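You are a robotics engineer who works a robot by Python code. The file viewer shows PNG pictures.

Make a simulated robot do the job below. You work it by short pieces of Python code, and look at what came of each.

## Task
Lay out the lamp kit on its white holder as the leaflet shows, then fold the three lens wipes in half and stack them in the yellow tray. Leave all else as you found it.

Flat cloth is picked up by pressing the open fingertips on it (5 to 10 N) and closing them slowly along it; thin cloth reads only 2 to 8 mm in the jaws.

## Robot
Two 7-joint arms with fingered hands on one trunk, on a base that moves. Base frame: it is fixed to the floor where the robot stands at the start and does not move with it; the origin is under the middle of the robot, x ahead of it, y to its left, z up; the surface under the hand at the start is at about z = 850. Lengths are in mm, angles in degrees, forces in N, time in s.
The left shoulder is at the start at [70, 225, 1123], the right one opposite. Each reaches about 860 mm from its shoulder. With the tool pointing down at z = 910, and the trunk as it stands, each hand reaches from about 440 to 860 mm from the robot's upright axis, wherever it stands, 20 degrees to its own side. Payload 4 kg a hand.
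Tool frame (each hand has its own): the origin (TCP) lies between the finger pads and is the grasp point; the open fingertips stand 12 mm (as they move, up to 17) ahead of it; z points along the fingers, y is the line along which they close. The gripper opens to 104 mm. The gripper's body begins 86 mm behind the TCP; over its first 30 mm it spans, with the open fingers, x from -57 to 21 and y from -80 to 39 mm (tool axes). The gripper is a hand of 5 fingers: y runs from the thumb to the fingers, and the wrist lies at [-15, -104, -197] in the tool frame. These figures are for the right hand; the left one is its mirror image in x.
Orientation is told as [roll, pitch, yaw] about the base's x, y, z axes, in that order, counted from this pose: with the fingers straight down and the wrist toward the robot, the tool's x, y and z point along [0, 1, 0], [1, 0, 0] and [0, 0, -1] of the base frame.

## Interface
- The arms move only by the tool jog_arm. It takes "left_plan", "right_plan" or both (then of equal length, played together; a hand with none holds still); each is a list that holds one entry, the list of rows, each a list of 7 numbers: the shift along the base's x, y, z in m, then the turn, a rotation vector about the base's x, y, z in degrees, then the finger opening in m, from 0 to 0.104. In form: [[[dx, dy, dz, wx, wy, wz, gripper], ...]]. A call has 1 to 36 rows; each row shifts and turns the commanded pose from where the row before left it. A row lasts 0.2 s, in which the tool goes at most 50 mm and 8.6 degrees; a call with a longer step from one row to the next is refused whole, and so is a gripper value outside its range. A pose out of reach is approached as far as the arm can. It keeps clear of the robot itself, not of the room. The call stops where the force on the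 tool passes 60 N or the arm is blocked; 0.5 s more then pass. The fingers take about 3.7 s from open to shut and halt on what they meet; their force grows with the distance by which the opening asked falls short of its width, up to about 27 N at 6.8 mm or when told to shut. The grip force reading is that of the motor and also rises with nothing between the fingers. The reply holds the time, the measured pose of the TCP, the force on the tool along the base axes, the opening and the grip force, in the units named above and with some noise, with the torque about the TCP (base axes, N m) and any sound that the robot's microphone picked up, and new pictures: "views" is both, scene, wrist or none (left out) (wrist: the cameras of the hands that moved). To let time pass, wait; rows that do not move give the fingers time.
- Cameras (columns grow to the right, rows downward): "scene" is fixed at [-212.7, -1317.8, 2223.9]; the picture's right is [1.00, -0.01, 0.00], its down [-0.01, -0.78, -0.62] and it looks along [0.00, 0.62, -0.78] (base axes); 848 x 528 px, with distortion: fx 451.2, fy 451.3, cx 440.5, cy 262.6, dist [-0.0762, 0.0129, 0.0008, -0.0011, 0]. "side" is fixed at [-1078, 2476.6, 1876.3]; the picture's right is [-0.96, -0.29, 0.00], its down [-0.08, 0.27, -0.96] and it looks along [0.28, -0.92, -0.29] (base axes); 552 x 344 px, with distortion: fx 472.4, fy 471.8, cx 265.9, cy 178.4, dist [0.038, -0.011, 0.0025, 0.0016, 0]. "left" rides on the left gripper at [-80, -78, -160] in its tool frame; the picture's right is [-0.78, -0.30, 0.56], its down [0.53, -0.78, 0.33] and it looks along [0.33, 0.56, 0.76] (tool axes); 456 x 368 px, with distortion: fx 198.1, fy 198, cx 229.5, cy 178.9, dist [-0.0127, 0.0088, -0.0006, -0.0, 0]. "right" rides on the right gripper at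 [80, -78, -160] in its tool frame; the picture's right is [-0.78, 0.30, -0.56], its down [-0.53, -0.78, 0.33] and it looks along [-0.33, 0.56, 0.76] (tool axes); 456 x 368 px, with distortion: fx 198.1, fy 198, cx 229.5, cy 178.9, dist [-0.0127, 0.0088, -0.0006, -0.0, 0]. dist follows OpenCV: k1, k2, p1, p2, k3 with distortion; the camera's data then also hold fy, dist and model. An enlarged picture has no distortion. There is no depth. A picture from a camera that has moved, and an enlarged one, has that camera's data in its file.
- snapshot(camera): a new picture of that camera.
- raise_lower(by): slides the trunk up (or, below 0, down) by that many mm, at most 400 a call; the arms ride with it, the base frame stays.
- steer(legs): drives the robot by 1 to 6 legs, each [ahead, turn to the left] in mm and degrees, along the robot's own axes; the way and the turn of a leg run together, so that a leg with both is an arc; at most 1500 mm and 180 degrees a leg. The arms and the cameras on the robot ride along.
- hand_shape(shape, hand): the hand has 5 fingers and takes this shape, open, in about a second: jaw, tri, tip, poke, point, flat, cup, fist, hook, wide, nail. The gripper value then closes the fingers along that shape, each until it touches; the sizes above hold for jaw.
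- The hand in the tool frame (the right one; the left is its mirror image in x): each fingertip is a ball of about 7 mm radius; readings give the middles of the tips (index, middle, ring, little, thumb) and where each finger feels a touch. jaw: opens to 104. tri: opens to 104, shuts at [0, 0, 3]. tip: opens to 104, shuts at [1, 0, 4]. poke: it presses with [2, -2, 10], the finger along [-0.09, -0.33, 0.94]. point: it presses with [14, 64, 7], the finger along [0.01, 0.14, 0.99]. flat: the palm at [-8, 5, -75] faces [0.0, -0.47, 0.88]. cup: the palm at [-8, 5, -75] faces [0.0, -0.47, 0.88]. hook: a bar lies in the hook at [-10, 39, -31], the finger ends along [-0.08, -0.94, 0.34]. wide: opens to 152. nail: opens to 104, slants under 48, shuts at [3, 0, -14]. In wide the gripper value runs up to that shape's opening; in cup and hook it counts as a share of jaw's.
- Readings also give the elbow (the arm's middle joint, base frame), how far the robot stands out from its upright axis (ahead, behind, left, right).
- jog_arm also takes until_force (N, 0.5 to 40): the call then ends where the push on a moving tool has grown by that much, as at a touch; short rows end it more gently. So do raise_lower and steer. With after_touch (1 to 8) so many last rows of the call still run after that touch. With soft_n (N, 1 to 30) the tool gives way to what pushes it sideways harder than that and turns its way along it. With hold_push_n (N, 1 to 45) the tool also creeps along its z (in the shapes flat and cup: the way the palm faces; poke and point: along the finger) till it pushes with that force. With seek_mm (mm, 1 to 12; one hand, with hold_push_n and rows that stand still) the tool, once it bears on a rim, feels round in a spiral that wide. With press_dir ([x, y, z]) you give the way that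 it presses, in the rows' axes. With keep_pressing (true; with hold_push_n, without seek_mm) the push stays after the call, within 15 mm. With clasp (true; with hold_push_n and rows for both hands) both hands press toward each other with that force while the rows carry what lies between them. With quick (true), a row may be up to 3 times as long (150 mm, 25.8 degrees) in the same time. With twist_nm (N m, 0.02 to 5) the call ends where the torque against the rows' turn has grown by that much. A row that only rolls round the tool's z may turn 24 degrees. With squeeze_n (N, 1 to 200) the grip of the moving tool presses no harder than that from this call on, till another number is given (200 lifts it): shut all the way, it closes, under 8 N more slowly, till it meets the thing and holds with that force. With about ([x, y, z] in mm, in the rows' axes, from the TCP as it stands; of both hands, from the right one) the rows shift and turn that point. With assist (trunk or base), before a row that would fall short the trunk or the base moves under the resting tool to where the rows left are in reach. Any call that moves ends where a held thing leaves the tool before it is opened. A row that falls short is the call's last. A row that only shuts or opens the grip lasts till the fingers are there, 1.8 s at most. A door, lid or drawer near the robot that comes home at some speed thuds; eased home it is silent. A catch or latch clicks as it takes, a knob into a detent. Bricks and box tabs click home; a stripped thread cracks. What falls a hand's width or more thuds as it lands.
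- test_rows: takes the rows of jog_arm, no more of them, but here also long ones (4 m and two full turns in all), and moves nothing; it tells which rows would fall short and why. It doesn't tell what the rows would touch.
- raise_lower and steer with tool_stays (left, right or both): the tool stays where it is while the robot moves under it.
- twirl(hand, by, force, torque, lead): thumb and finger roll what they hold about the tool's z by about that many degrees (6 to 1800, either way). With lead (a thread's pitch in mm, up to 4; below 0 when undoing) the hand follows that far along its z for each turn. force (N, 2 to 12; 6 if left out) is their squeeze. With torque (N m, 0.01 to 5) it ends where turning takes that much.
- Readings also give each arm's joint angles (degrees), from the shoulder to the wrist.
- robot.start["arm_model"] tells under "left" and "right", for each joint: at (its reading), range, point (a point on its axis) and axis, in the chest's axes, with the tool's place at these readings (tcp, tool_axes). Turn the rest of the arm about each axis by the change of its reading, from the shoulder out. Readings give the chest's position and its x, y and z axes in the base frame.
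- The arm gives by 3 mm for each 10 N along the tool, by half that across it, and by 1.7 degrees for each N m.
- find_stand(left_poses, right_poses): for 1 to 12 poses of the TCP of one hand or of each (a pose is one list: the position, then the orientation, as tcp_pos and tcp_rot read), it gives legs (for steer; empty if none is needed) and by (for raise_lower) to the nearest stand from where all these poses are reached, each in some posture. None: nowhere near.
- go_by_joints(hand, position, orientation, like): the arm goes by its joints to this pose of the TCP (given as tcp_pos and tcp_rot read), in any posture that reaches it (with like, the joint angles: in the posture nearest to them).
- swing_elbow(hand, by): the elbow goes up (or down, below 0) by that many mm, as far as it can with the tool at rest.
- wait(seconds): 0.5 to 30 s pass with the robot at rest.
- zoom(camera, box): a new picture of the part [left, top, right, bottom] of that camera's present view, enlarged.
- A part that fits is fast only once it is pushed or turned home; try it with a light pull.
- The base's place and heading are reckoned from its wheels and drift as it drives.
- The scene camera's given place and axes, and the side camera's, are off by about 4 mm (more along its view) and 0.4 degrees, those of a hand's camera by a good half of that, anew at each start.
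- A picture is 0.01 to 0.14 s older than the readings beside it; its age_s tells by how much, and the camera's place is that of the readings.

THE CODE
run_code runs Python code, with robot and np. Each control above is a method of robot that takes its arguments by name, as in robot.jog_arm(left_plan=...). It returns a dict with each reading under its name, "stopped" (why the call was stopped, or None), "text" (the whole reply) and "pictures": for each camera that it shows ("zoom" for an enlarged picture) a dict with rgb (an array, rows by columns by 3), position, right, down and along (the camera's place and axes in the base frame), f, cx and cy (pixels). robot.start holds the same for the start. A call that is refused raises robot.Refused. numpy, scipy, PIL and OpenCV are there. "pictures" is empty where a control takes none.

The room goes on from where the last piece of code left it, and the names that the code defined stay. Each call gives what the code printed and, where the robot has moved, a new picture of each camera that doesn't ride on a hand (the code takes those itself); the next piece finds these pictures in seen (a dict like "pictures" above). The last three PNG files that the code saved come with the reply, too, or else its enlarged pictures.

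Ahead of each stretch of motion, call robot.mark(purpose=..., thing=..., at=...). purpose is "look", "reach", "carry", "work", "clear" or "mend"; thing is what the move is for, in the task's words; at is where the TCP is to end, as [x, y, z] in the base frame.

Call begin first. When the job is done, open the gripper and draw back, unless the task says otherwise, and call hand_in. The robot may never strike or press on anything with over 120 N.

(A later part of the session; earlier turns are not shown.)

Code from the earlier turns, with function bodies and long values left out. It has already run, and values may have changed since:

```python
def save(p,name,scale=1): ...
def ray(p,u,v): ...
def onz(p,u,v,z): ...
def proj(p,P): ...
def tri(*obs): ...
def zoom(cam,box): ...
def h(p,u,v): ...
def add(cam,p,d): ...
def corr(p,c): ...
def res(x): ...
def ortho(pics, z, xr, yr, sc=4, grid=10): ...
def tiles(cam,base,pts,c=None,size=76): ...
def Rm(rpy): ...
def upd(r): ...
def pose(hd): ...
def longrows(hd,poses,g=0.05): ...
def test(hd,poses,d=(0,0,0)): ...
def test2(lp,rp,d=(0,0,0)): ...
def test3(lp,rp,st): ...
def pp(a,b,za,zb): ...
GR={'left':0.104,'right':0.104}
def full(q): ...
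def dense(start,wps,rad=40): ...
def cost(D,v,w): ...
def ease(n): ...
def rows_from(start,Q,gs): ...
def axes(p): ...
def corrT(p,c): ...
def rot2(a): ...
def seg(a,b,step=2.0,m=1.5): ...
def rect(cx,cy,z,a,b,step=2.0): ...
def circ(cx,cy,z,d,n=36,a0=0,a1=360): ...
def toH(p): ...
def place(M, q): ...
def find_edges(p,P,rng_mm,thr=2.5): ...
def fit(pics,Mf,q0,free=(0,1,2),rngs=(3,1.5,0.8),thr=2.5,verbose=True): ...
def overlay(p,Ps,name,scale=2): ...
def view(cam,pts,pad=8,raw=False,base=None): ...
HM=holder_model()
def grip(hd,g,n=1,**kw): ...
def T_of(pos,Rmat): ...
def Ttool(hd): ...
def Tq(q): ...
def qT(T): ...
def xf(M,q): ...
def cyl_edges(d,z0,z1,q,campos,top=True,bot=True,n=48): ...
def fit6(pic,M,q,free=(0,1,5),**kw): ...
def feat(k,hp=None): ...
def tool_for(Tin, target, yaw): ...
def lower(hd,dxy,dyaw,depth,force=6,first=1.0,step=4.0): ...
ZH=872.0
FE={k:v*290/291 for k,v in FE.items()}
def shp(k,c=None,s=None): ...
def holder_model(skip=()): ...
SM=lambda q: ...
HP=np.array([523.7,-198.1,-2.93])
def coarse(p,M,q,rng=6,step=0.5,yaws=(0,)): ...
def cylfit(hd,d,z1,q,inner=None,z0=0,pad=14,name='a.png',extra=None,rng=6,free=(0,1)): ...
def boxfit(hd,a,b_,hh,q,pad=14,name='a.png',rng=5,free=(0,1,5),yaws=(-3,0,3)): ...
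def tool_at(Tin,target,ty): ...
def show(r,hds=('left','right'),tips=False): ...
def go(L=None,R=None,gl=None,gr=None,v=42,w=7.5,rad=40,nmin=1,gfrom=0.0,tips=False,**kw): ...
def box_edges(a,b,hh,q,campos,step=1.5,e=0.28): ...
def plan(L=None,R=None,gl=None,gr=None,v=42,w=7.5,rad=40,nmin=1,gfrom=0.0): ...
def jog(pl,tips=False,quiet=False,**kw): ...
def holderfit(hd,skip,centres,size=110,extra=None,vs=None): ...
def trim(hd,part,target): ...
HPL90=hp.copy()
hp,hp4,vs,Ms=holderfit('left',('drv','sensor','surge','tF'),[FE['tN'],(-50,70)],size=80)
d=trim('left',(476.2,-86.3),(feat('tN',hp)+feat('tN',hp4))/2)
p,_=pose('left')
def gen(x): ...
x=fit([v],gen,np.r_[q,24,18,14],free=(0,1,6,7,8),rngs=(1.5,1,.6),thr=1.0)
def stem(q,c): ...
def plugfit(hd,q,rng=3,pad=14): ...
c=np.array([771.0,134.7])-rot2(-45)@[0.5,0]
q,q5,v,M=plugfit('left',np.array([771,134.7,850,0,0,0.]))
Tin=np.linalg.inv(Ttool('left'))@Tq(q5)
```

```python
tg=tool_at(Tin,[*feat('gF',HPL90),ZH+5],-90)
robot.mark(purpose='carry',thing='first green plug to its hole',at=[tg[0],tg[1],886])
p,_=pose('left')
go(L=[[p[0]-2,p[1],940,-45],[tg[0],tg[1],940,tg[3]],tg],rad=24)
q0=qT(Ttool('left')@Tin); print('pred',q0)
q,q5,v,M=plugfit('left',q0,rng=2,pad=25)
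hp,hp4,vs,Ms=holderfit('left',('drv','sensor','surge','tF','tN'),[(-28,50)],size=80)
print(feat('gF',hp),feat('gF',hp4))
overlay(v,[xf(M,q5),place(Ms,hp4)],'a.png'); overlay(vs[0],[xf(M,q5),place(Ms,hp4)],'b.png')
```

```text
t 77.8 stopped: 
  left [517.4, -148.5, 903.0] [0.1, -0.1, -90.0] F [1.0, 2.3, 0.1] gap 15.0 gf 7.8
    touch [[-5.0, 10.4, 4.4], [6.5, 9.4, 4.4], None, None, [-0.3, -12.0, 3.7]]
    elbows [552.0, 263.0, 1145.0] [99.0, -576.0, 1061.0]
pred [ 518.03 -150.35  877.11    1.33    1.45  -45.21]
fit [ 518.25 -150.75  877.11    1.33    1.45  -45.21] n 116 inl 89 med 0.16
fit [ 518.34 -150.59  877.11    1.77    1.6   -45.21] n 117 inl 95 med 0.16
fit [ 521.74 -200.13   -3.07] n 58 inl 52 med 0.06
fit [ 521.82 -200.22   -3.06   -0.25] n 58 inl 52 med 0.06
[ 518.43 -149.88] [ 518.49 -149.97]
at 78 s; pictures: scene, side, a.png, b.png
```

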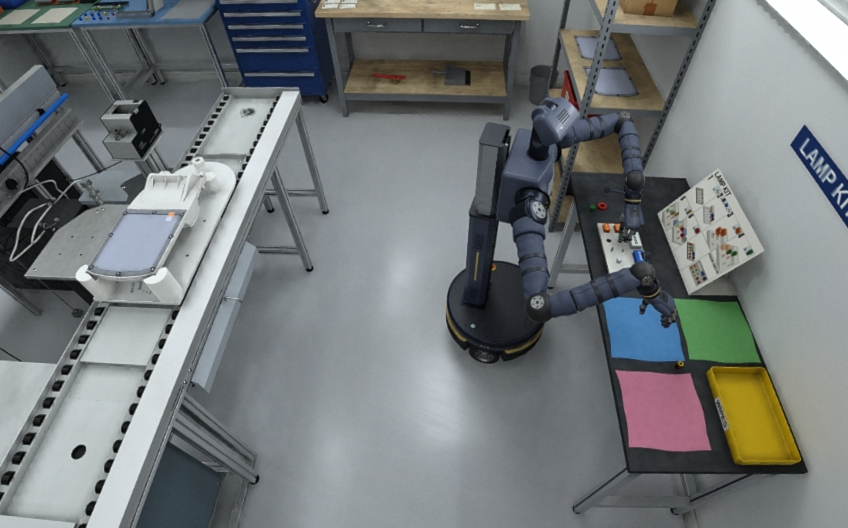

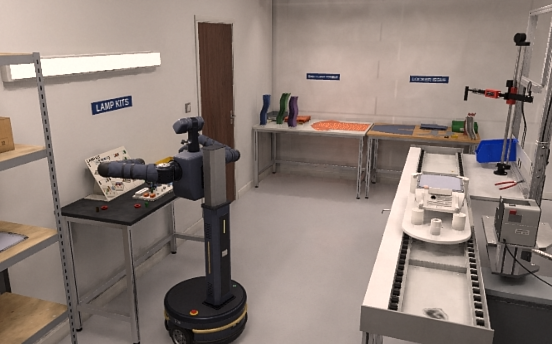

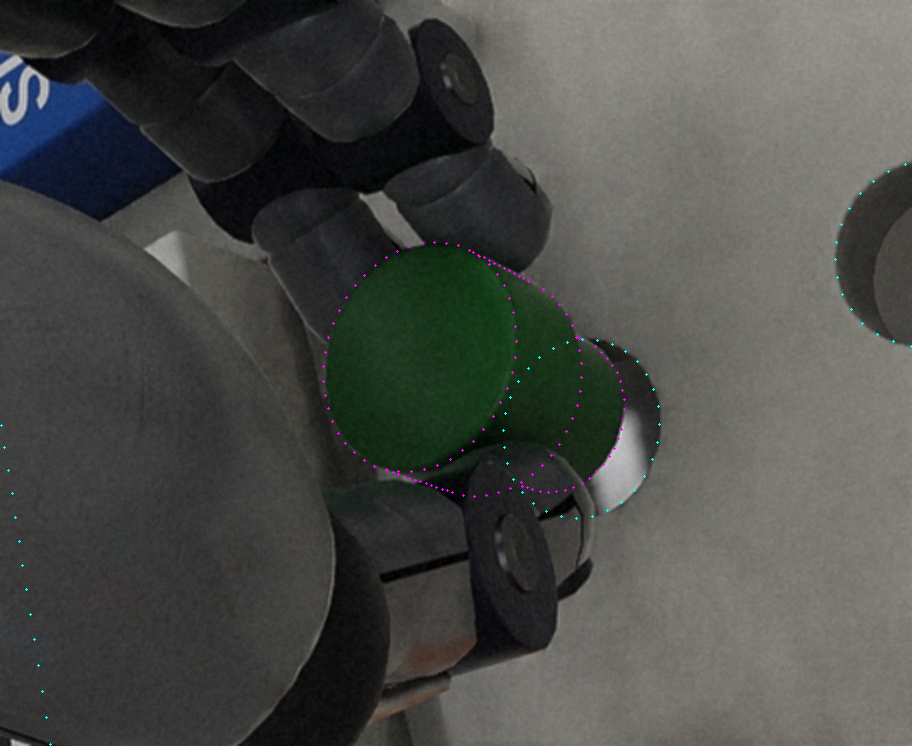

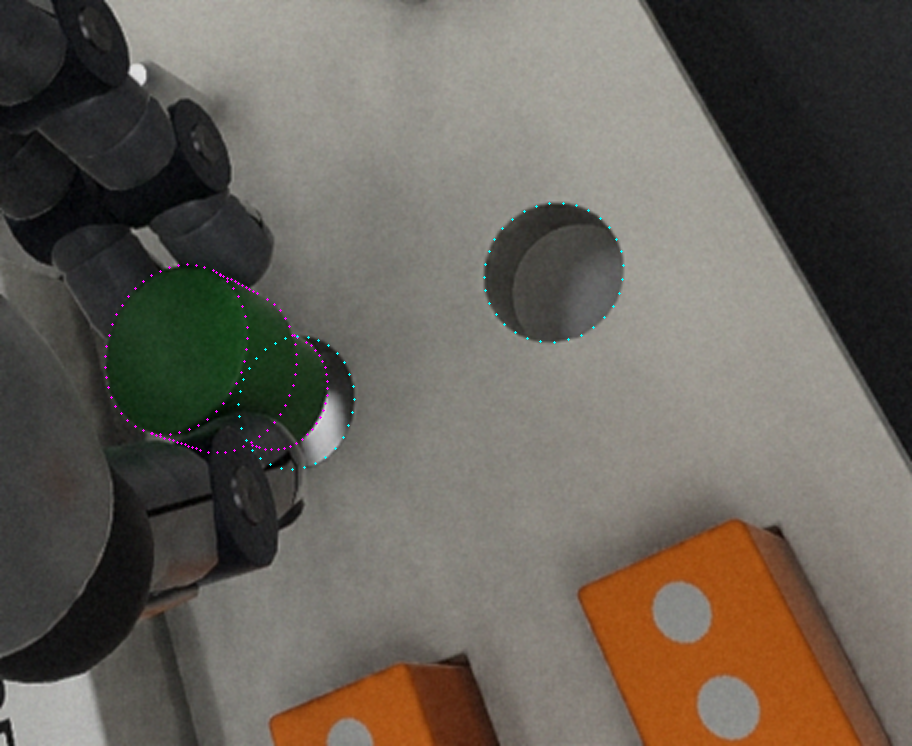

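```python
d=trim('left',(518.3,-150.75),(feat('gF',hp)+feat('gF',hp4))/2); print(d)
r=lower('left',d,0.0,18.5)
v=view('left',xf(M,q),pad=25); save(v,'a.png',2)
```

```text
[-0.01  0.55]
t 79.4 stopped: 
  left [518.1, -147.1, 885.1] [0.2, -0.2, -90.0] F [0.7, 1.5, 2.1] gap 15.0 gf 8.7
    touch [[-5.6, 9.8, 4.0], [5.8, 10.5, 4.5], None, None, [-1.2, -11.7, 2.0]]
at 79 s; pictures: scene, side, a.png
```

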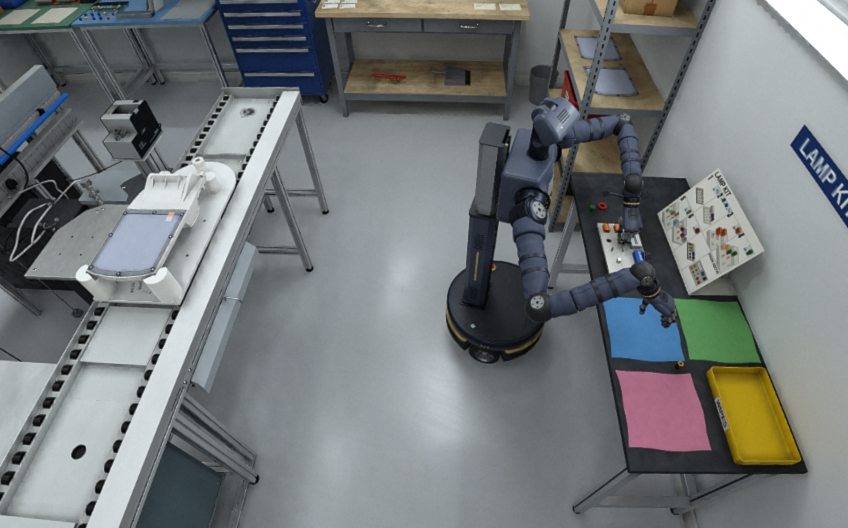

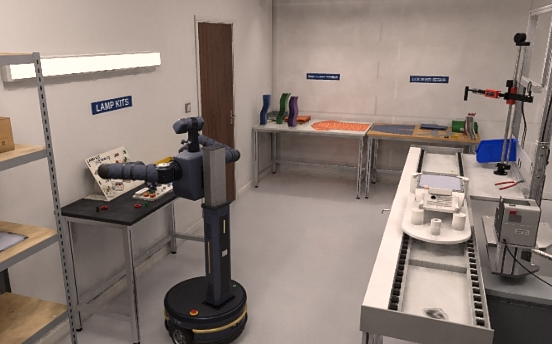

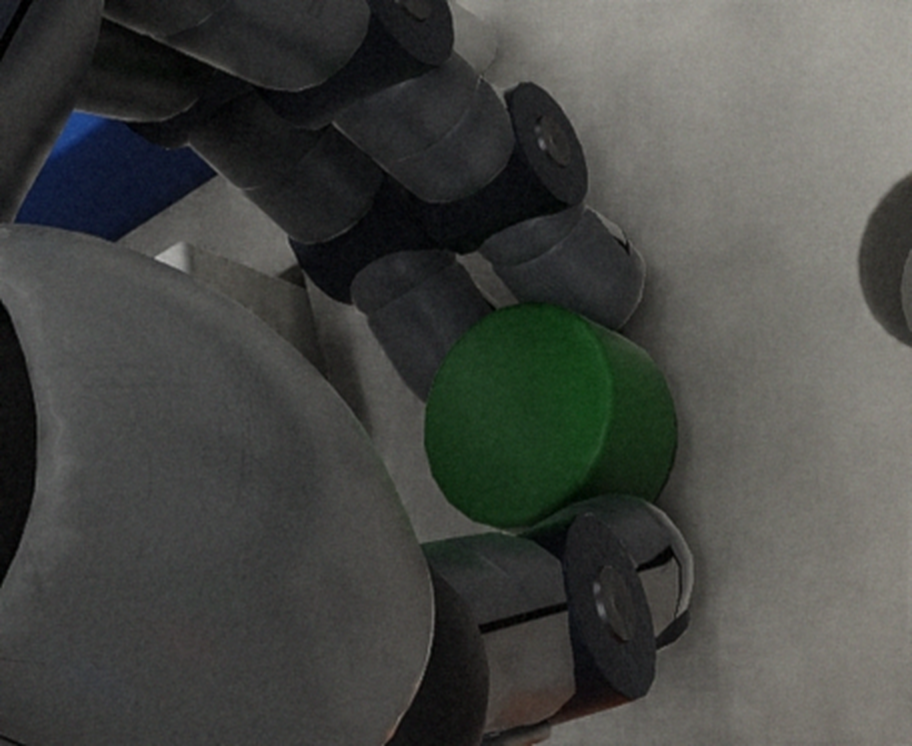

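```python
robot.mark(purpose='clear',thing='first green plug',at=[518,-147,935])
grip('left',33)
robot.mark(purpose='reach',thing='second green plug',at=[448,41,876])
r=upd(robot.hand_shape(shape='tri',hand='right')); GR['right']=0.104; show(r,('right',),True)
p,_=pose('left')
go(L=[[p[0],p[1],945,-90],[680,180,945,-45],[690,199,918,-42]],R=[[470,-330,975,15],[450,10,945,58],[448,41,912,60]],gl=33,gr=40,rad=40,v=45,tips=True)
q,q5,v,M=plugfit('right',np.array([448.6,41,850,0,0,0.]),rng=5)
```

```text
t 80.9 stopped: 
  left [518.1, -146.9, 884.7] [0.1, -0.2, -90.0] F [0.4, 1.8, 1.1] gap 31.6 gf 0.1
    tips [[-8.5, 23.9, 3.6], [8.4, 23.2, 3.4], [25.4, -6.5, -56.6], [37.2, -8.1, -62.1], [0.0, -25.2, 2.9]]
t 81.8 stopped: 
  right [485.0, -563.6, 988.5] [0.2, 0.2, -18.5] F [1.1, 0.2, 0.0] gap 97.5 gf 0.0
    tips [[8.3, 53.3, 3.3], [-8.9, 57.9, 3.2], [-25.5, -7.4, -51.9], [-36.6, -9.4, -57.4], [-1.1, -59.3, 1.9]]
t 86.2 stopped: 
  left [689.8, 199.6, 917.7] [-0.1, -0.1, -42.1] F [1.0, 1.5, -0.4] gap 31.6 gf 0.1
    tips [[-8.5, 23.9, 3.6], [8.4, 23.2, 3.4], [25.4, -6.5, -56.6], [37.2, -8.1, -62.1], [0.0, -25.2, 2.9]]
  right [448.2, 41.4, 911.1] [-0.2, 0.1, 59.8] F [-0.3, -1.3, -0.1] gap 39.9 gf 0.2
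    tips [[8.3, 26.3, 3.6], [-8.5, 27.7, 3.2], [-24.7, -7.0, -55.6], [-36.9, -8.5, -61.6], [0.1, -28.1, 2.8]]
    elbows [379.0, 474.0, 1124.0] [376.0, -333.0, 972.0]
fit [449.74  42.05 850.     0.     0.     0.  ] n 121 inl 114 med 0.09
fit [449.61  42.1  850.     0.13   0.43   0.  ] n 122 inl 116 med 0.09
at 86 s; pictures: scene, side, a.png
```

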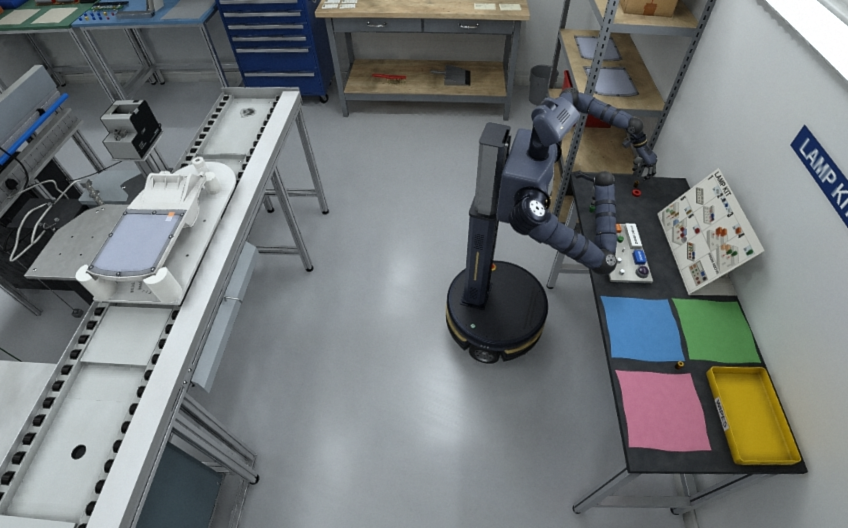

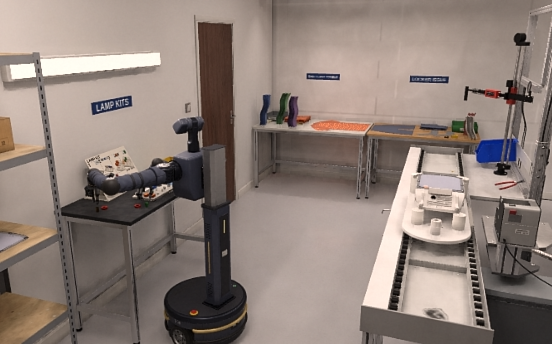

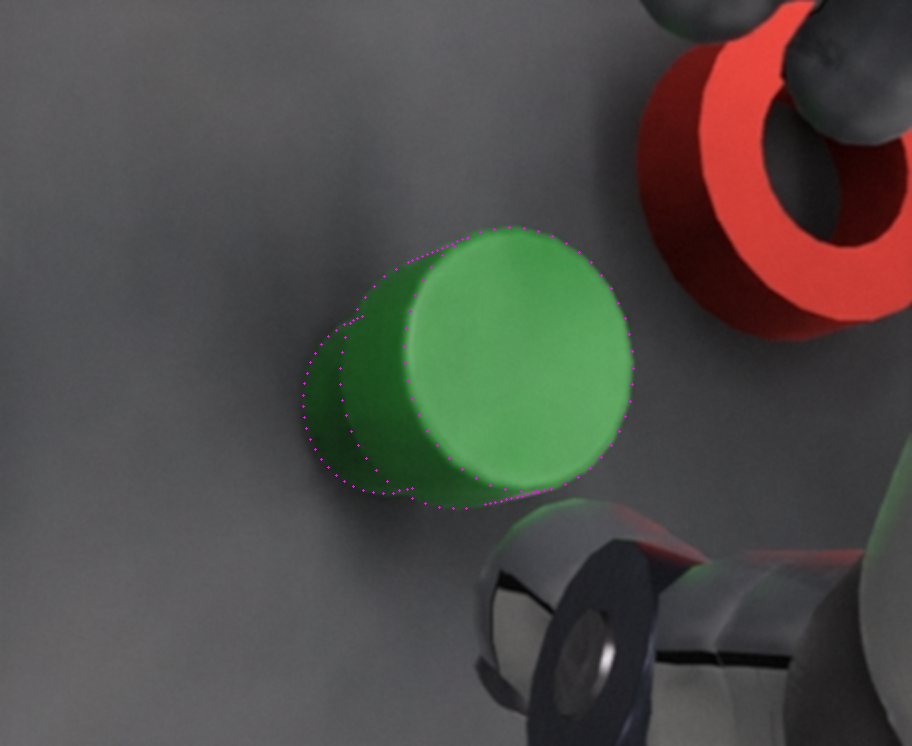

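```python
r=upd(robot.swing_elbow(hand='right',by=100)); show(r,('right',)); print(r['right_elbow'],r['right_joint angles'])
c=np.array([449.7,42.05])-rot2(60)@[1.2,0]
go(R=[[*c,896,60],[*c,875.8,60]],gr=36,v=20)
r=grip('right',0,squeeze_n=8)
q,q5,v,M=plugfit('right',np.array([449.7,42,850,0,0,0.]))
Tin=np.linalg.inv(Ttool('right'))@Tq(q5); print(qT(Tin))
```

```text
t 87.3 stopped: 
  right [448.2, 40.8, 911.6] [-0.2, 0.0, 59.8] F [-0.5, -1.1, 0.7] gap 39.9 gf 0.1
[399.0, -364.0, 1065.0] [79.6, 5.6, -84.5, 116.9, 62.2, -67.5, 34.7]
t 88.7 stopped: 
  right [448.5, 40.7, 875.4] [-0.2, 0.1, 59.8] F [-0.9, 1.0, 1.3] gap 34.6 gf 0.0
    elbows [379.0, 474.0, 1125.0] [393.0, -366.0, 1042.0]
t 90.2 stopped: 
  right [448.7, 40.8, 875.4] [-0.2, 0.1, 59.8] F [-0.8, 1.0, 1.3] gap 16.1 gf 7.4
    tips [[9.8, 14.7, 4.1], [-8.7, 13.5, 4.4], [-24.1, -7.3, -60.2], [-35.5, -7.3, -66.1], [-0.3, -16.7, 4.1]]
    touch [[5.9, 11.7, 4.2], [-5.9, 10.0, 4.5], None, None, [-0.5, -11.0, 3.4]]
fit [450.98  43.01 850.     0.     0.     0.  ] n 111 inl 92 med 0.11
fit [450.75  42.46 850.    -1.61   0.63   0.  ] n 109 inl 98 med 0.09
[  2.51  -0.85 -25.4   -1.42   0.75 -59.8 ]
at 90 s; pictures: scene, side, a.png
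```

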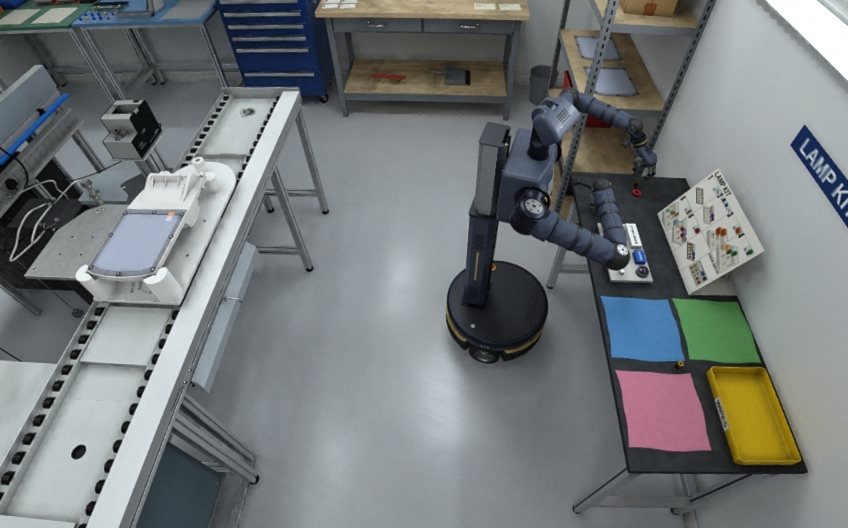

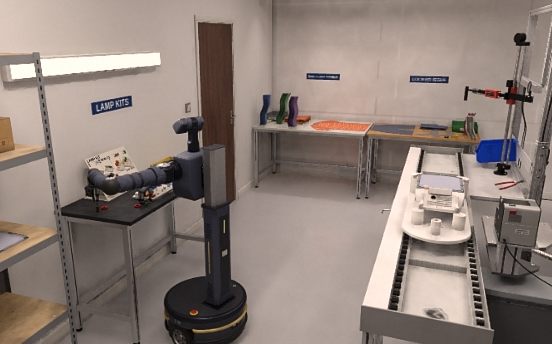

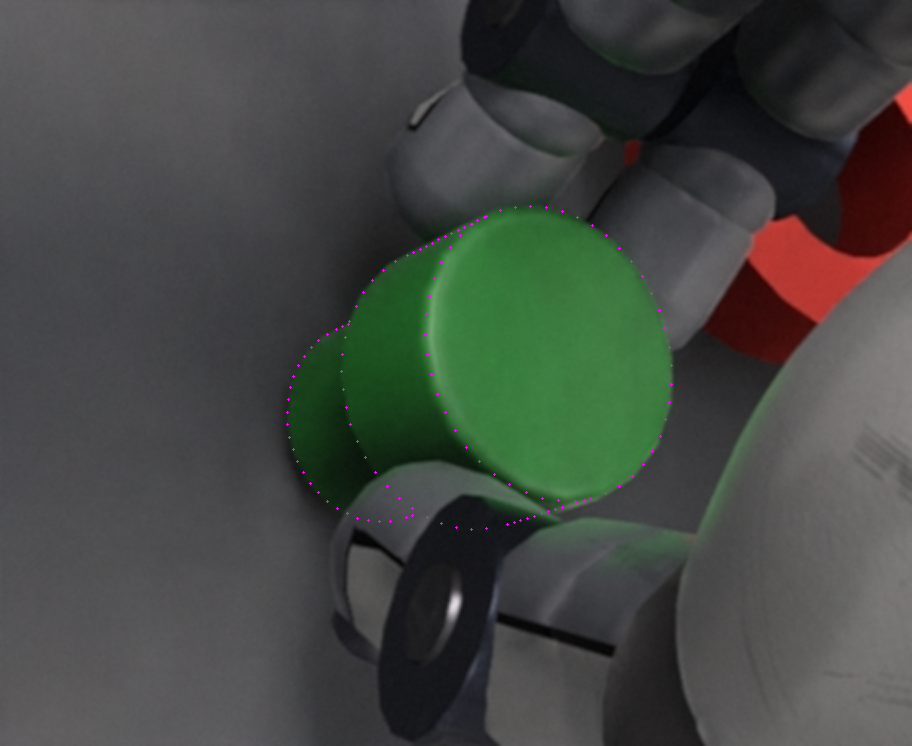

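```python
tg=tool_at(Tin,[*(feat('gN')+[0.3,1.0]),ZH+5],80)
robot.mark(purpose='carry',thing='second green plug to its hole',at=[tg[0],tg[1],886])
p,_=pose('right')
go(R=[[p[0],p[1],935,60],[tg[0],tg[1],935,tg[3]],tg],rad=20,v=36)
q0=qT(Ttool('right')@Tin); print('pred',q0)
q,q5,v,M=plugfit('right',q0,rng=2,pad=25)
hp,hp4,vs,Ms=holderfit('right',('drv','sensor','surge','tF','tN','gF'),[(-51,65)],size=90)
print(feat('gN',hp),feat('gN',hp4))
overlay(v,[xf(M,q5),place(Ms,hp4)],'a.png'); overlay(vs[0],[xf(M,q5),place(HM,hp4)],'b.png')
```

```text
t 92.7 stopped: 
  right [474.2, -146.8, 902.2] [0.0, 0.2, 79.9] F [-1.4, -0.3, -0.5] gap 15.5 gf 8.1
    touch [[6.3, 9.3, 3.5], [-5.7, 9.6, 4.2], None, None, [-0.4, -11.4, 2.1]]
    elbows [379.0, 474.0, 1125.0] [295.0, -503.0, 1052.0]
pred [ 475.46 -144.57  876.79   -1.59    0.85   20.1 ]
fit [ 475.18 -144.43  876.79   -1.59    0.85   20.1 ] n 111 inl 100 med 0.13
fit [ 475.21 -144.38  876.79   -1.52    0.75   20.1 ] n 112 inl 101 med 0.13
fit [ 523.37 -194.97   -2.16] n 32 inl 25 med 0.06
fit [ 520.83 -197.17   -4.12    1.67] n 36 inl 25 med 0.07
[ 474.3  -143.08] [ 473.55 -143.63]
at 93 s; pictures: scene, side, a.png, b.png
```

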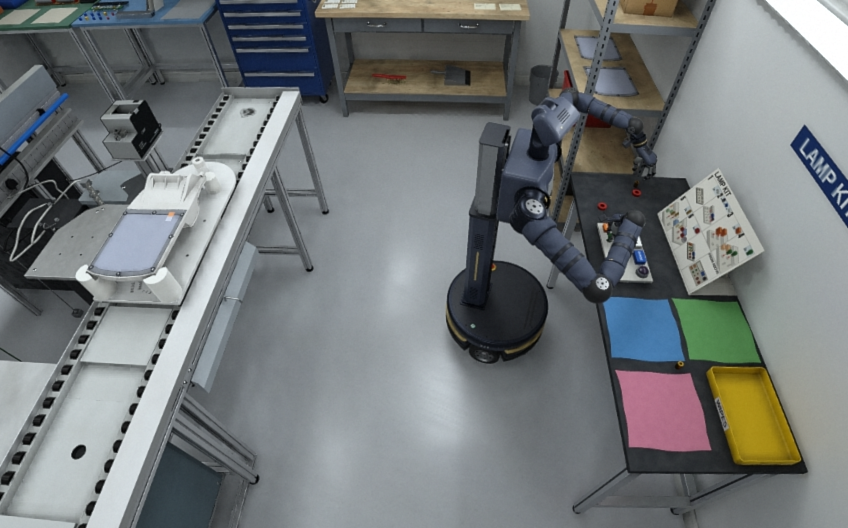

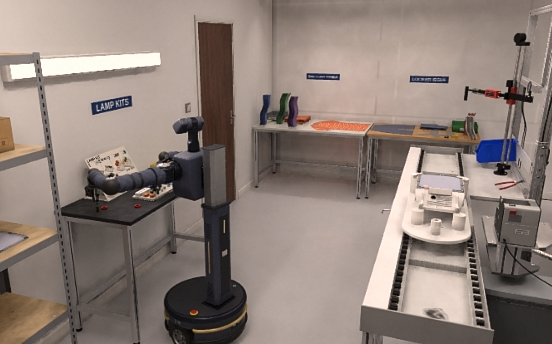

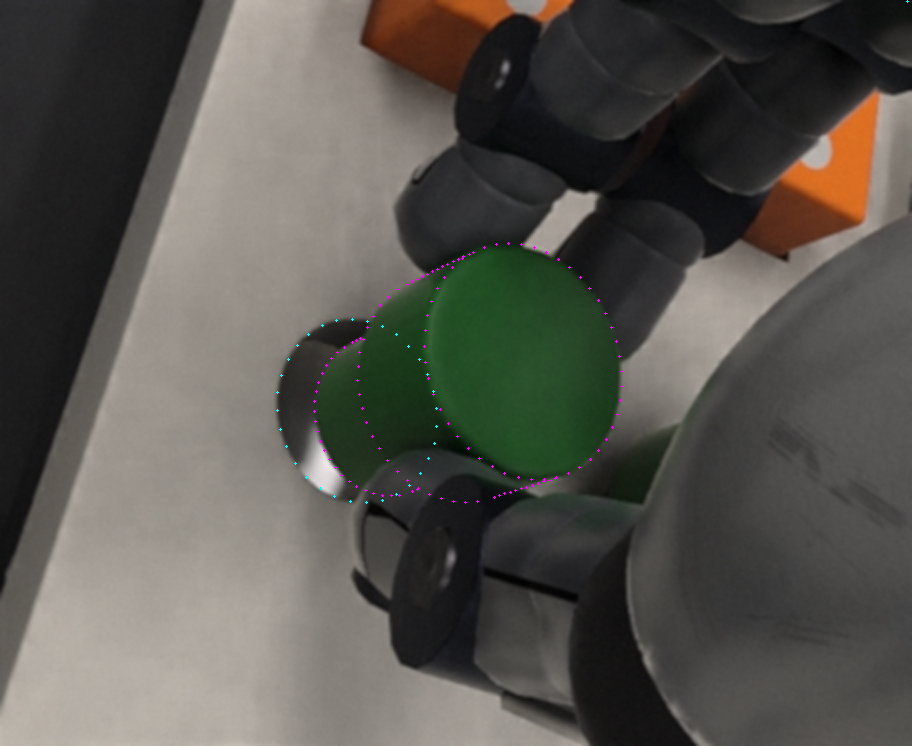

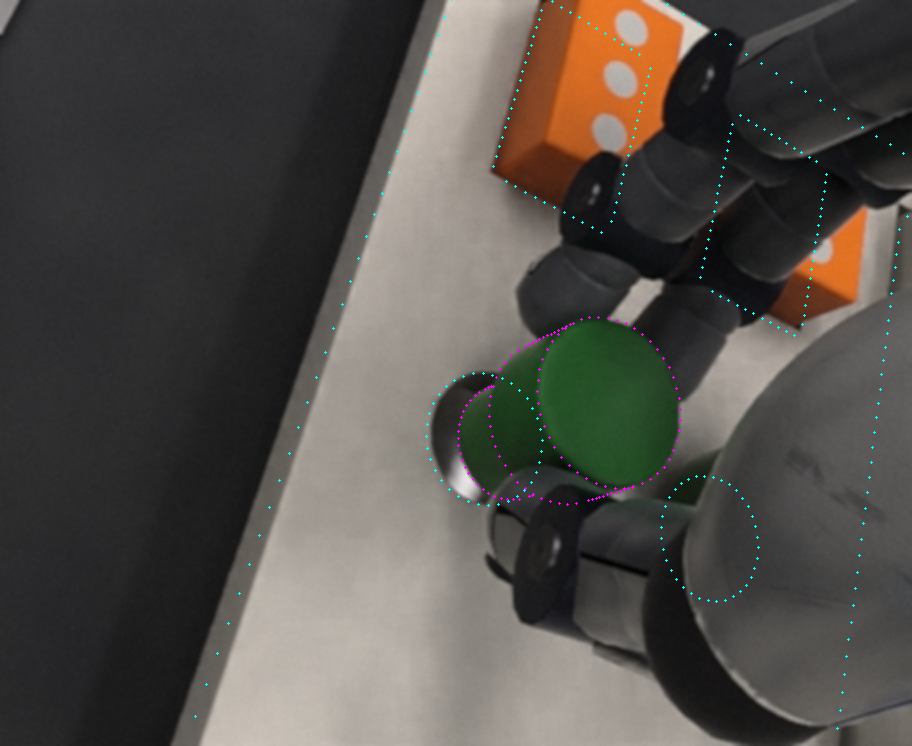

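```python
d=trim('right',(475.25,-144.3),(474.15,-143.2)); print(d)
r=lower('right',d,0.0,18.3)
v=view('right',xf(M,q),pad=25); save(v,'a.png',2)
```

```text
[-1.15  1.13]
t 94.4 stopped: 
  right [473.5, -146.0, 884.6] [-0.1, 0.1, 79.9] F [-1.0, 0.1, 4.2] gap 15.5 gf 8.4
    touch [[6.1, 9.9, 3.9], [-6.2, 9.9, 4.1], None, None, [0.1, -11.2, 2.5]]
at 94 s; pictures: scene, side, a.png
```

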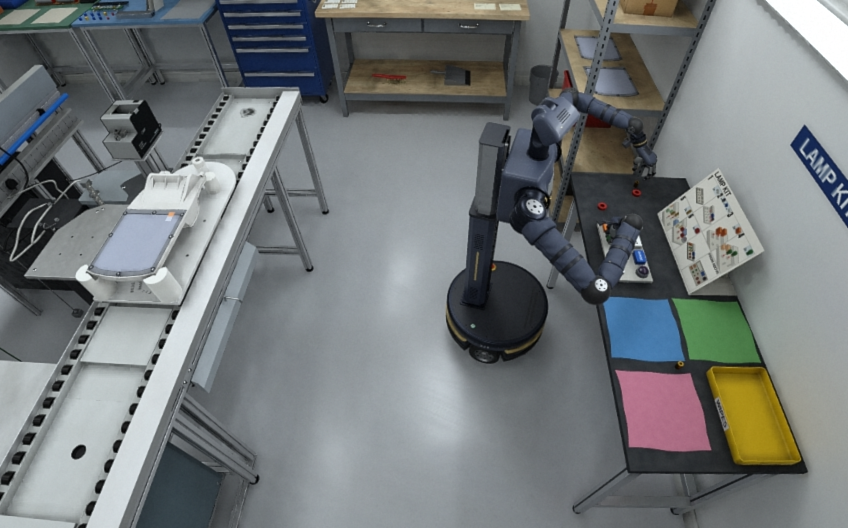

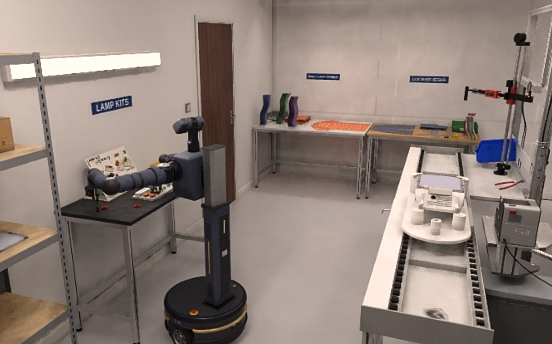

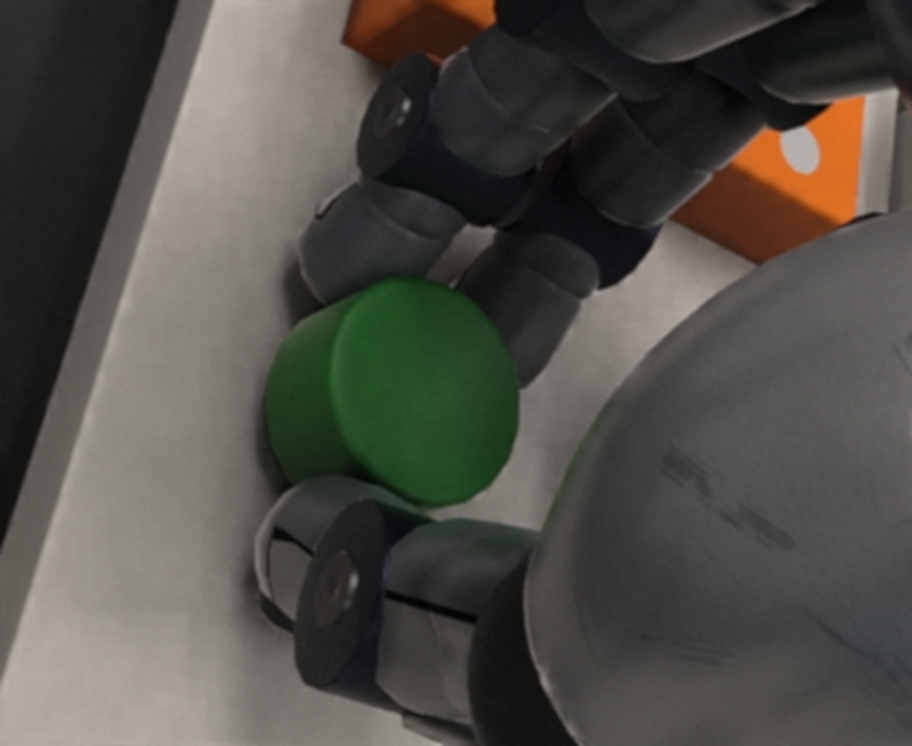

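```python
robot.mark(purpose='clear',thing='second green plug',at=[474,-146,940])
grip('right',33)
robot.mark(purpose='reach',thing='brass sleeves',at=[587,-689,873])
p,_=pose('right')
go(R=[[p[0],p[1],945,80],[575,-630,945,-12],[587,-689,914,-18]],gr=32,rad=40,v=45)
def sleevefit(hd,q,rng=3,pad=14,name='a.png',d=15.8,di=8.8):
    q,v,M=cylfit(hd,d,28,q,inner=di,rng=rng,pad=pad,name=name)
    q5=fit6(v,M,q,free=(0,1,3,4),rngs=(1.2,.8,.6),thr=1.2); overlay(v,[xf(M,q5)],name); return q,q5,v,M
qL,_,v,M=sleevefit('left',np.array([690,199,850,0,0,0.]),rng=5)
def gen(x):
    P=M.copy();inn=np.hypot(P[:,0],P[:,1])<6;P[~inn,:2]*=x[6]/15.8;P[inn,:2]*=x[7]/8.8;P[:,2]*=x[8]/28;return xf(P,x)
x=fit([v],gen,np.r_[qL,15.8,8.8,28],free=(0,1,6,7,8),rngs=(1.2,.8,.6),thr=1.0); overlay(v,[gen(x)],'a.png')
qR,_,v,M=sleevefit('right',np.array([587,-689,850,0,0,0.]),rng=6,name='b.png')
x=fit([v],gen,np.r_[qR,15.8,8.8,28],free=(0,1,6,7,8),rngs=(1.2,.8,.6),thr=1.0); overlay(v,[gen(x)],'b.png')
```

```text
t 95.9 stopped: 
  right [473.3, -146.2, 884.0] [0.0, 0.2, 79.9] F [-1.3, -0.1, 2.3] gap 34.8 gf 8.5
    tips [[8.9, 25.3, 3.3], [-9.1, 23.2, 3.7], [-24.6, -7.0, -56.1], [-36.9, -9.6, -61.7], [-0.1, -24.5, 2.3]]
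    touch [None, None, None, None, [4.2, -27.6, 12.6]]
t 99.8 stopped: 
  right [586.1, -689.4, 913.6] [0.2, -0.1, -17.7] F [0.0, -0.6, 1.0] gap 32.5 gf 0.0
    elbows [379.0, 474.0, 1124.1] [190.0, -565.0, 1090.0]
fit [689.15 198.57 850.     0.     0.     0.  ] n 120 inl 83 med 0.18
fit [689.16 198.54 850.    -0.26   0.15   0.  ] n 122 inl 82 med 0.16
fit [690.01 197.76 850.     0.     0.     0.    17.84   9.69  28.  ] n 155 inl 152 med 0.05
fit [ 585.87 -687.39  850.      0.      0.      0.  ] n 82 inl 63 med 0.12
fit [ 585.94 -687.3   850.      0.49   -0.35    0.  ] n 84 inl 62 med 0.11
fit [ 586.88 -688.04  850.      0.      0.      0.     17.85    9.67   28.06] n 157 inl 144 med 0.08
at 100 s; pictures: scene, side, a.png, b.png
```

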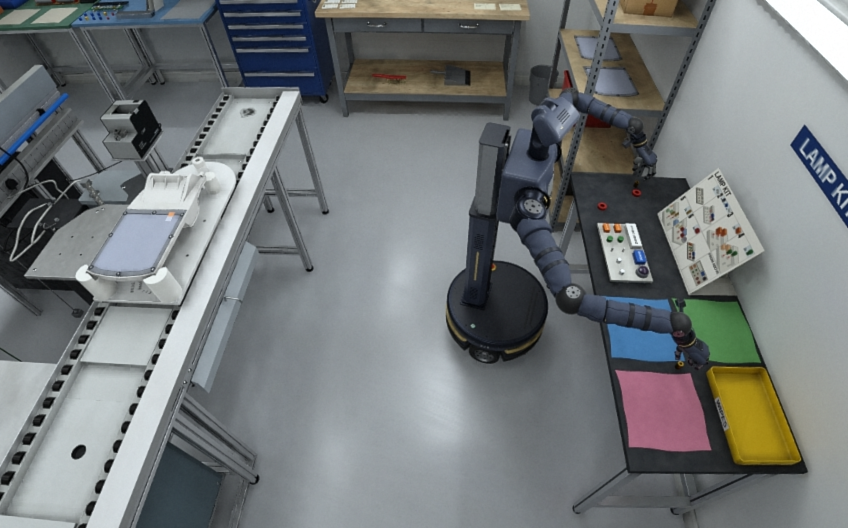

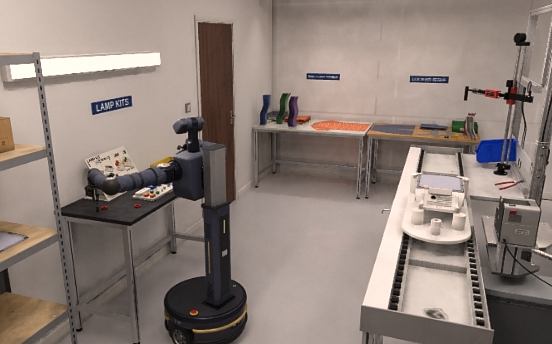

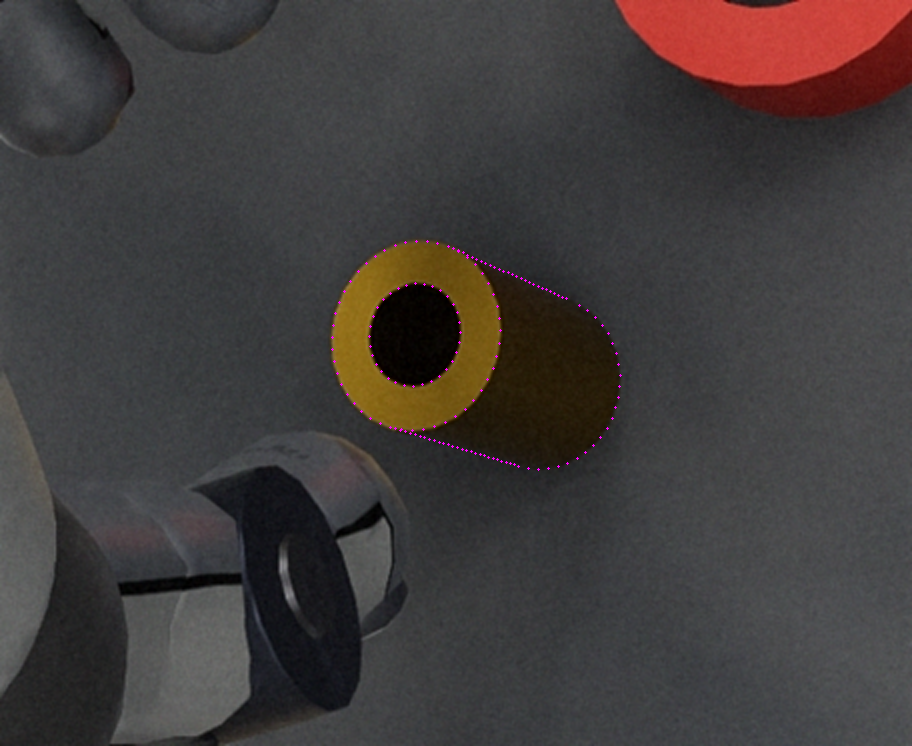

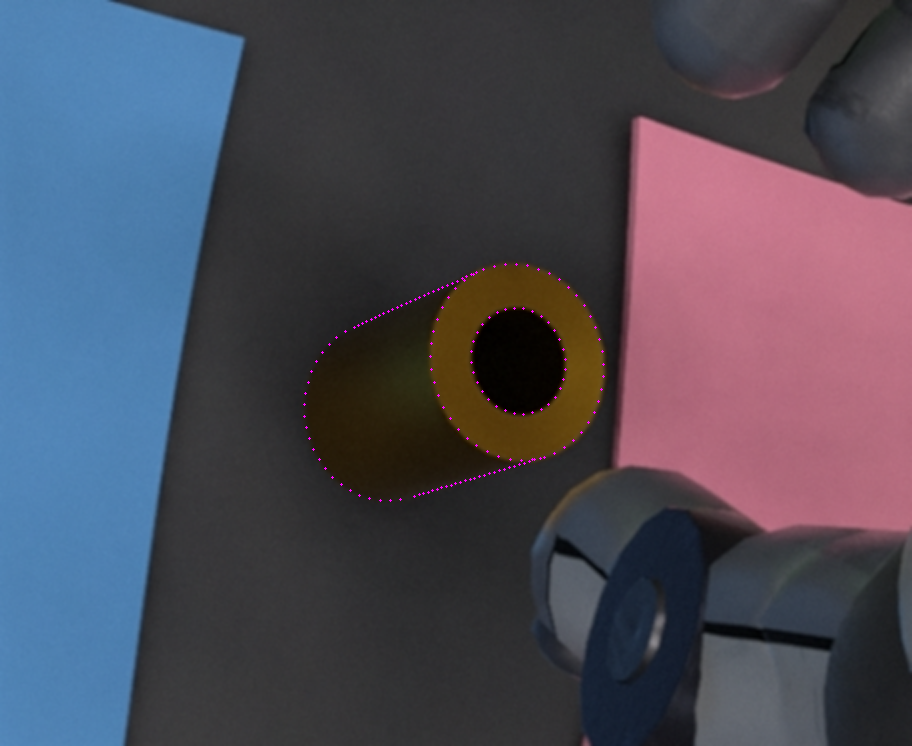

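```python
def sleevefit(hd,q,rng=3,pad=14,name='a.png',d=17.85,di=9.7):
    q,v,M=cylfit(hd,d,28,q,inner=di,rng=rng,pad=pad,name=name)
    q5=fit6(v,M,q,free=(0,1,3,4),rngs=(1.2,.8,.6),thr=1.2); overlay(v,[xf(M,q5)],name); return q,q5,v,M
cL=np.array([690.0,197.76])-rot2(-42)@[2.2,0.5]
cR=np.array([586.9,-688.0])-rot2(-18)@[2.7,-0.7]
go(L=[[*cL,897,-42],[*cL,872.5,-42]],R=[[*cR,897,-18],[*cR,872.5,-18]],gl=31,gr=31,v=20)
r=jog({'left_plan':[[[0]*7]],'right_plan':[[[0]*7]]},tips=True,squeeze_n=7)
_,q5,v,M=sleevefit('left',np.array([690,197.8,850,0,0,0.]))
TinL=np.linalg.inv(Ttool('left'))@Tq(q5); print(qT(TinL))
_,q5,v,M=sleevefit('right',np.array([586.9,-688,850,0,0,0.]),name='b.png')
TinR=np.linalg.inv(Ttool('right'))@Tq(q5); print(qT(TinR))
```

```text
t 101.3 stopped: 
  left [688.2, 198.8, 872.6] [0.0, -0.1, -42.1] F [1.3, 2.3, -0.4] gap 30.1 gf 0.0
  right [584.2, -686.4, 871.7] [0.2, -0.1, -17.7] F [-0.7, 1.0, 0.1] gap 32.5 gf 0.1
    elbows [382.0, 473.0, 1119.0] [187.0, -564.0, 1074.0]
t 103.0 stopped: 
  left [688.1, 198.7, 872.7] [0.0, -0.1, -42.1] F [1.3, 2.4, -0.1] gap 10.3 gf 6.7
    tips [[-9.4, 9.1, 3.9], [8.4, 12.0, 4.0], [24.9, -7.0, -60.7], [36.0, -6.6, -65.9], [0.4, -14.9, 3.8]]
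    touch [[-6.0, 6.2, 4.1], [5.7, 6.8, 4.7], None, None, [-1.8, -9.0, 3.0]]
  right [584.5, -686.3, 872.0] [0.2, -0.1, -17.7] F [-0.4, 0.7, -0.2] gap 10.6 gf 4.7
    tips [[9.0, 11.6, 3.9], [-8.8, 11.6, 4.7], [-24.8, -6.7, -58.8], [-35.8, -8.6, -64.5], [-0.2, -14.3, 3.0]]
    touch [[5.4, 7.9, 3.7], [-6.3, 5.6, 3.8], None, None, [-0.5, -8.0, 3.0]]
fit [690.44 197.91 850.     0.     0.     0.  ] n 145 inl 124 med 0.07
fit [689.8  198.   850.     0.2    1.36   0.  ] n 146 inl 132 med 0.06
[  1.69   0.63 -22.7    0.27   1.43  42.1 ]
fit [ 586.13 -686.65  850.      0.      0.      0.  ] n 142 inl 132 med 0.08
fit [ 585.95 -686.71  850.     -0.16    0.47    0.  ] n 147 inl 139 med 0.08
[  1.47  -0.03 -22.    -0.32   0.63  17.7 ]
at 103 s; pictures: scene, side, a.png, b.png
```

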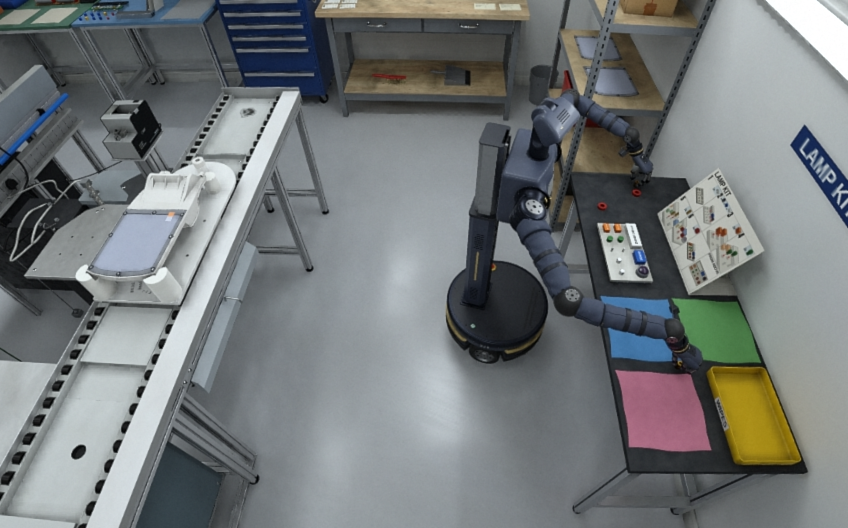

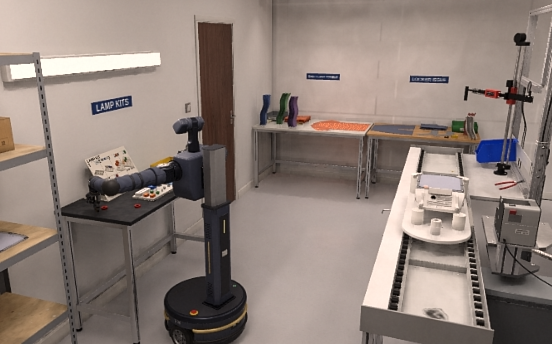

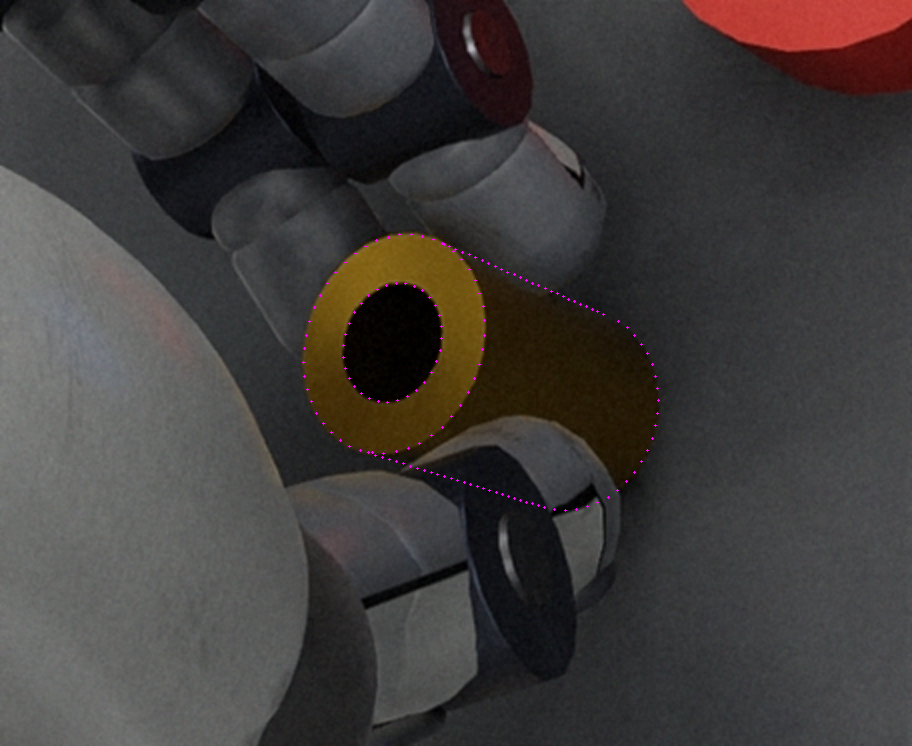

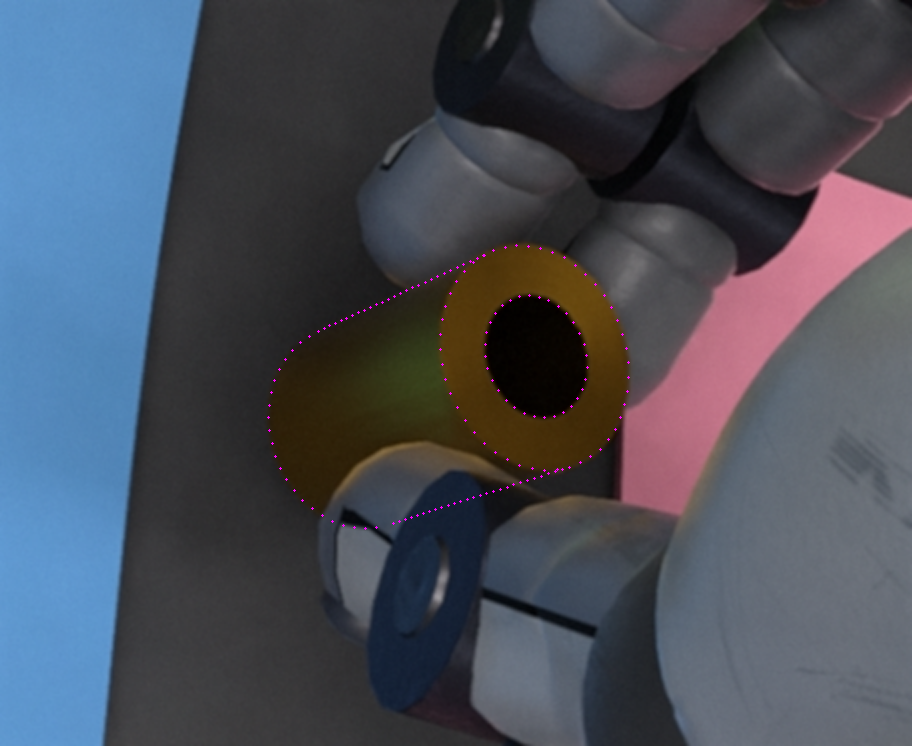

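```python
def pins(keys,campos,hp=None):
    hp=HP if hp is None else hp
    c=np.r_[rot2(-hp[2])@(np.array(campos[:2])-hp[:2]),campos[2]]; M=[]
    for k in keys:
        if k[0]=='p':
            M+=circ(*FE[k],892.2,5.0,16); E=cyl_edges(7.3,ZH,889,np.r_[FE[k],0,0,0,0],c,top=False,n=16)
        else:
            M+=circ(*FE[k],888.2,14.8,32); E=cyl_edges(17.4,ZH,885,np.r_[FE[k],0,0,0,0],c,top=False,n=32)
        E[:,:2]+=FE[k]; M+=list(E)
    return np.array(M)
ALL=('drv','sensor','surge','tF','tN','gF','gN')
tg=tool_at(TinL,[*feat('pF',HPL90),904],-88)
robot.mark(purpose='carry',thing='first brass sleeve to its pin',at=[tg[0],tg[1],895])
p,_=pose('left'); pr,_=pose('right')
go(L=[[p[0],p[1],950,-42],[tg[0],tg[1],952,tg[3]],tg],R=[[pr[0],pr[1],950,-18],[520,-540,955,10]],rad=20)
q0=qT(Ttool('left')@TinL); print('pred',q0)
q,q5,v,M=sleevefit('left',q0,rng=2,pad=25)
Pm=pins(('pF','pN','rL','rR'),v['position'])
hp,hp4,vs,Ms=holderfit('left',ALL,[(-10,-5),(-35,-25)],size=80,extra=Pm)
print(feat('pF',hp),feat('pF',hp4))
overlay(v,[xf(M,q5),place(Ms,hp4)],'a.png'); overlay(vs[1],[xf(M,q5),place(Ms,hp4)],'b.png')
```

```text
t 106.5 stopped: 
  left [514.8, -203.3, 926.8] [-0.2, -0.2, -87.8] F [0.6, 1.1, 0.0] gap 7.8 gf 7.6
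    touch [[-5.1, 5.0, 4.4], [7.4, 7.1, 3.4], None, None, [-0.6, -9.0, 3.6]]
  right [520.2, -539.7, 954.8] [0.0, -0.2, 10.1] F [0.4, 0.0, -1.4] gap 10.8 gf 5.0
    touch [[5.1, 7.5, 4.0], [-5.9, 7.7, 3.7], None, None, [-0.2, -7.3, 3.0]]
    elbows [563.0, 211.0, 1139.0] [112.0, -580.0, 1104.0]
pred [ 515.41 -205.05  904.1    -0.02    1.42  -45.71]
fit [ 515.27 -204.66  904.1    -0.02    1.42  -45.71] n 138 inl 107 med 0.17
fit [ 517.15 -204.69  904.1     2.76   -1.48  -45.71] n 147 inl 126 med 0.05
fit [ 521.94 -199.63   -2.82] n 288 inl 209 med 0.2
fit [ 521.74 -199.29   -2.82    0.71] n 285 inl 216 med 0.15
[ 515.7  -204.33] [ 515.51 -203.99]
at 106 s; pictures: scene, side, a.png, b.png
```

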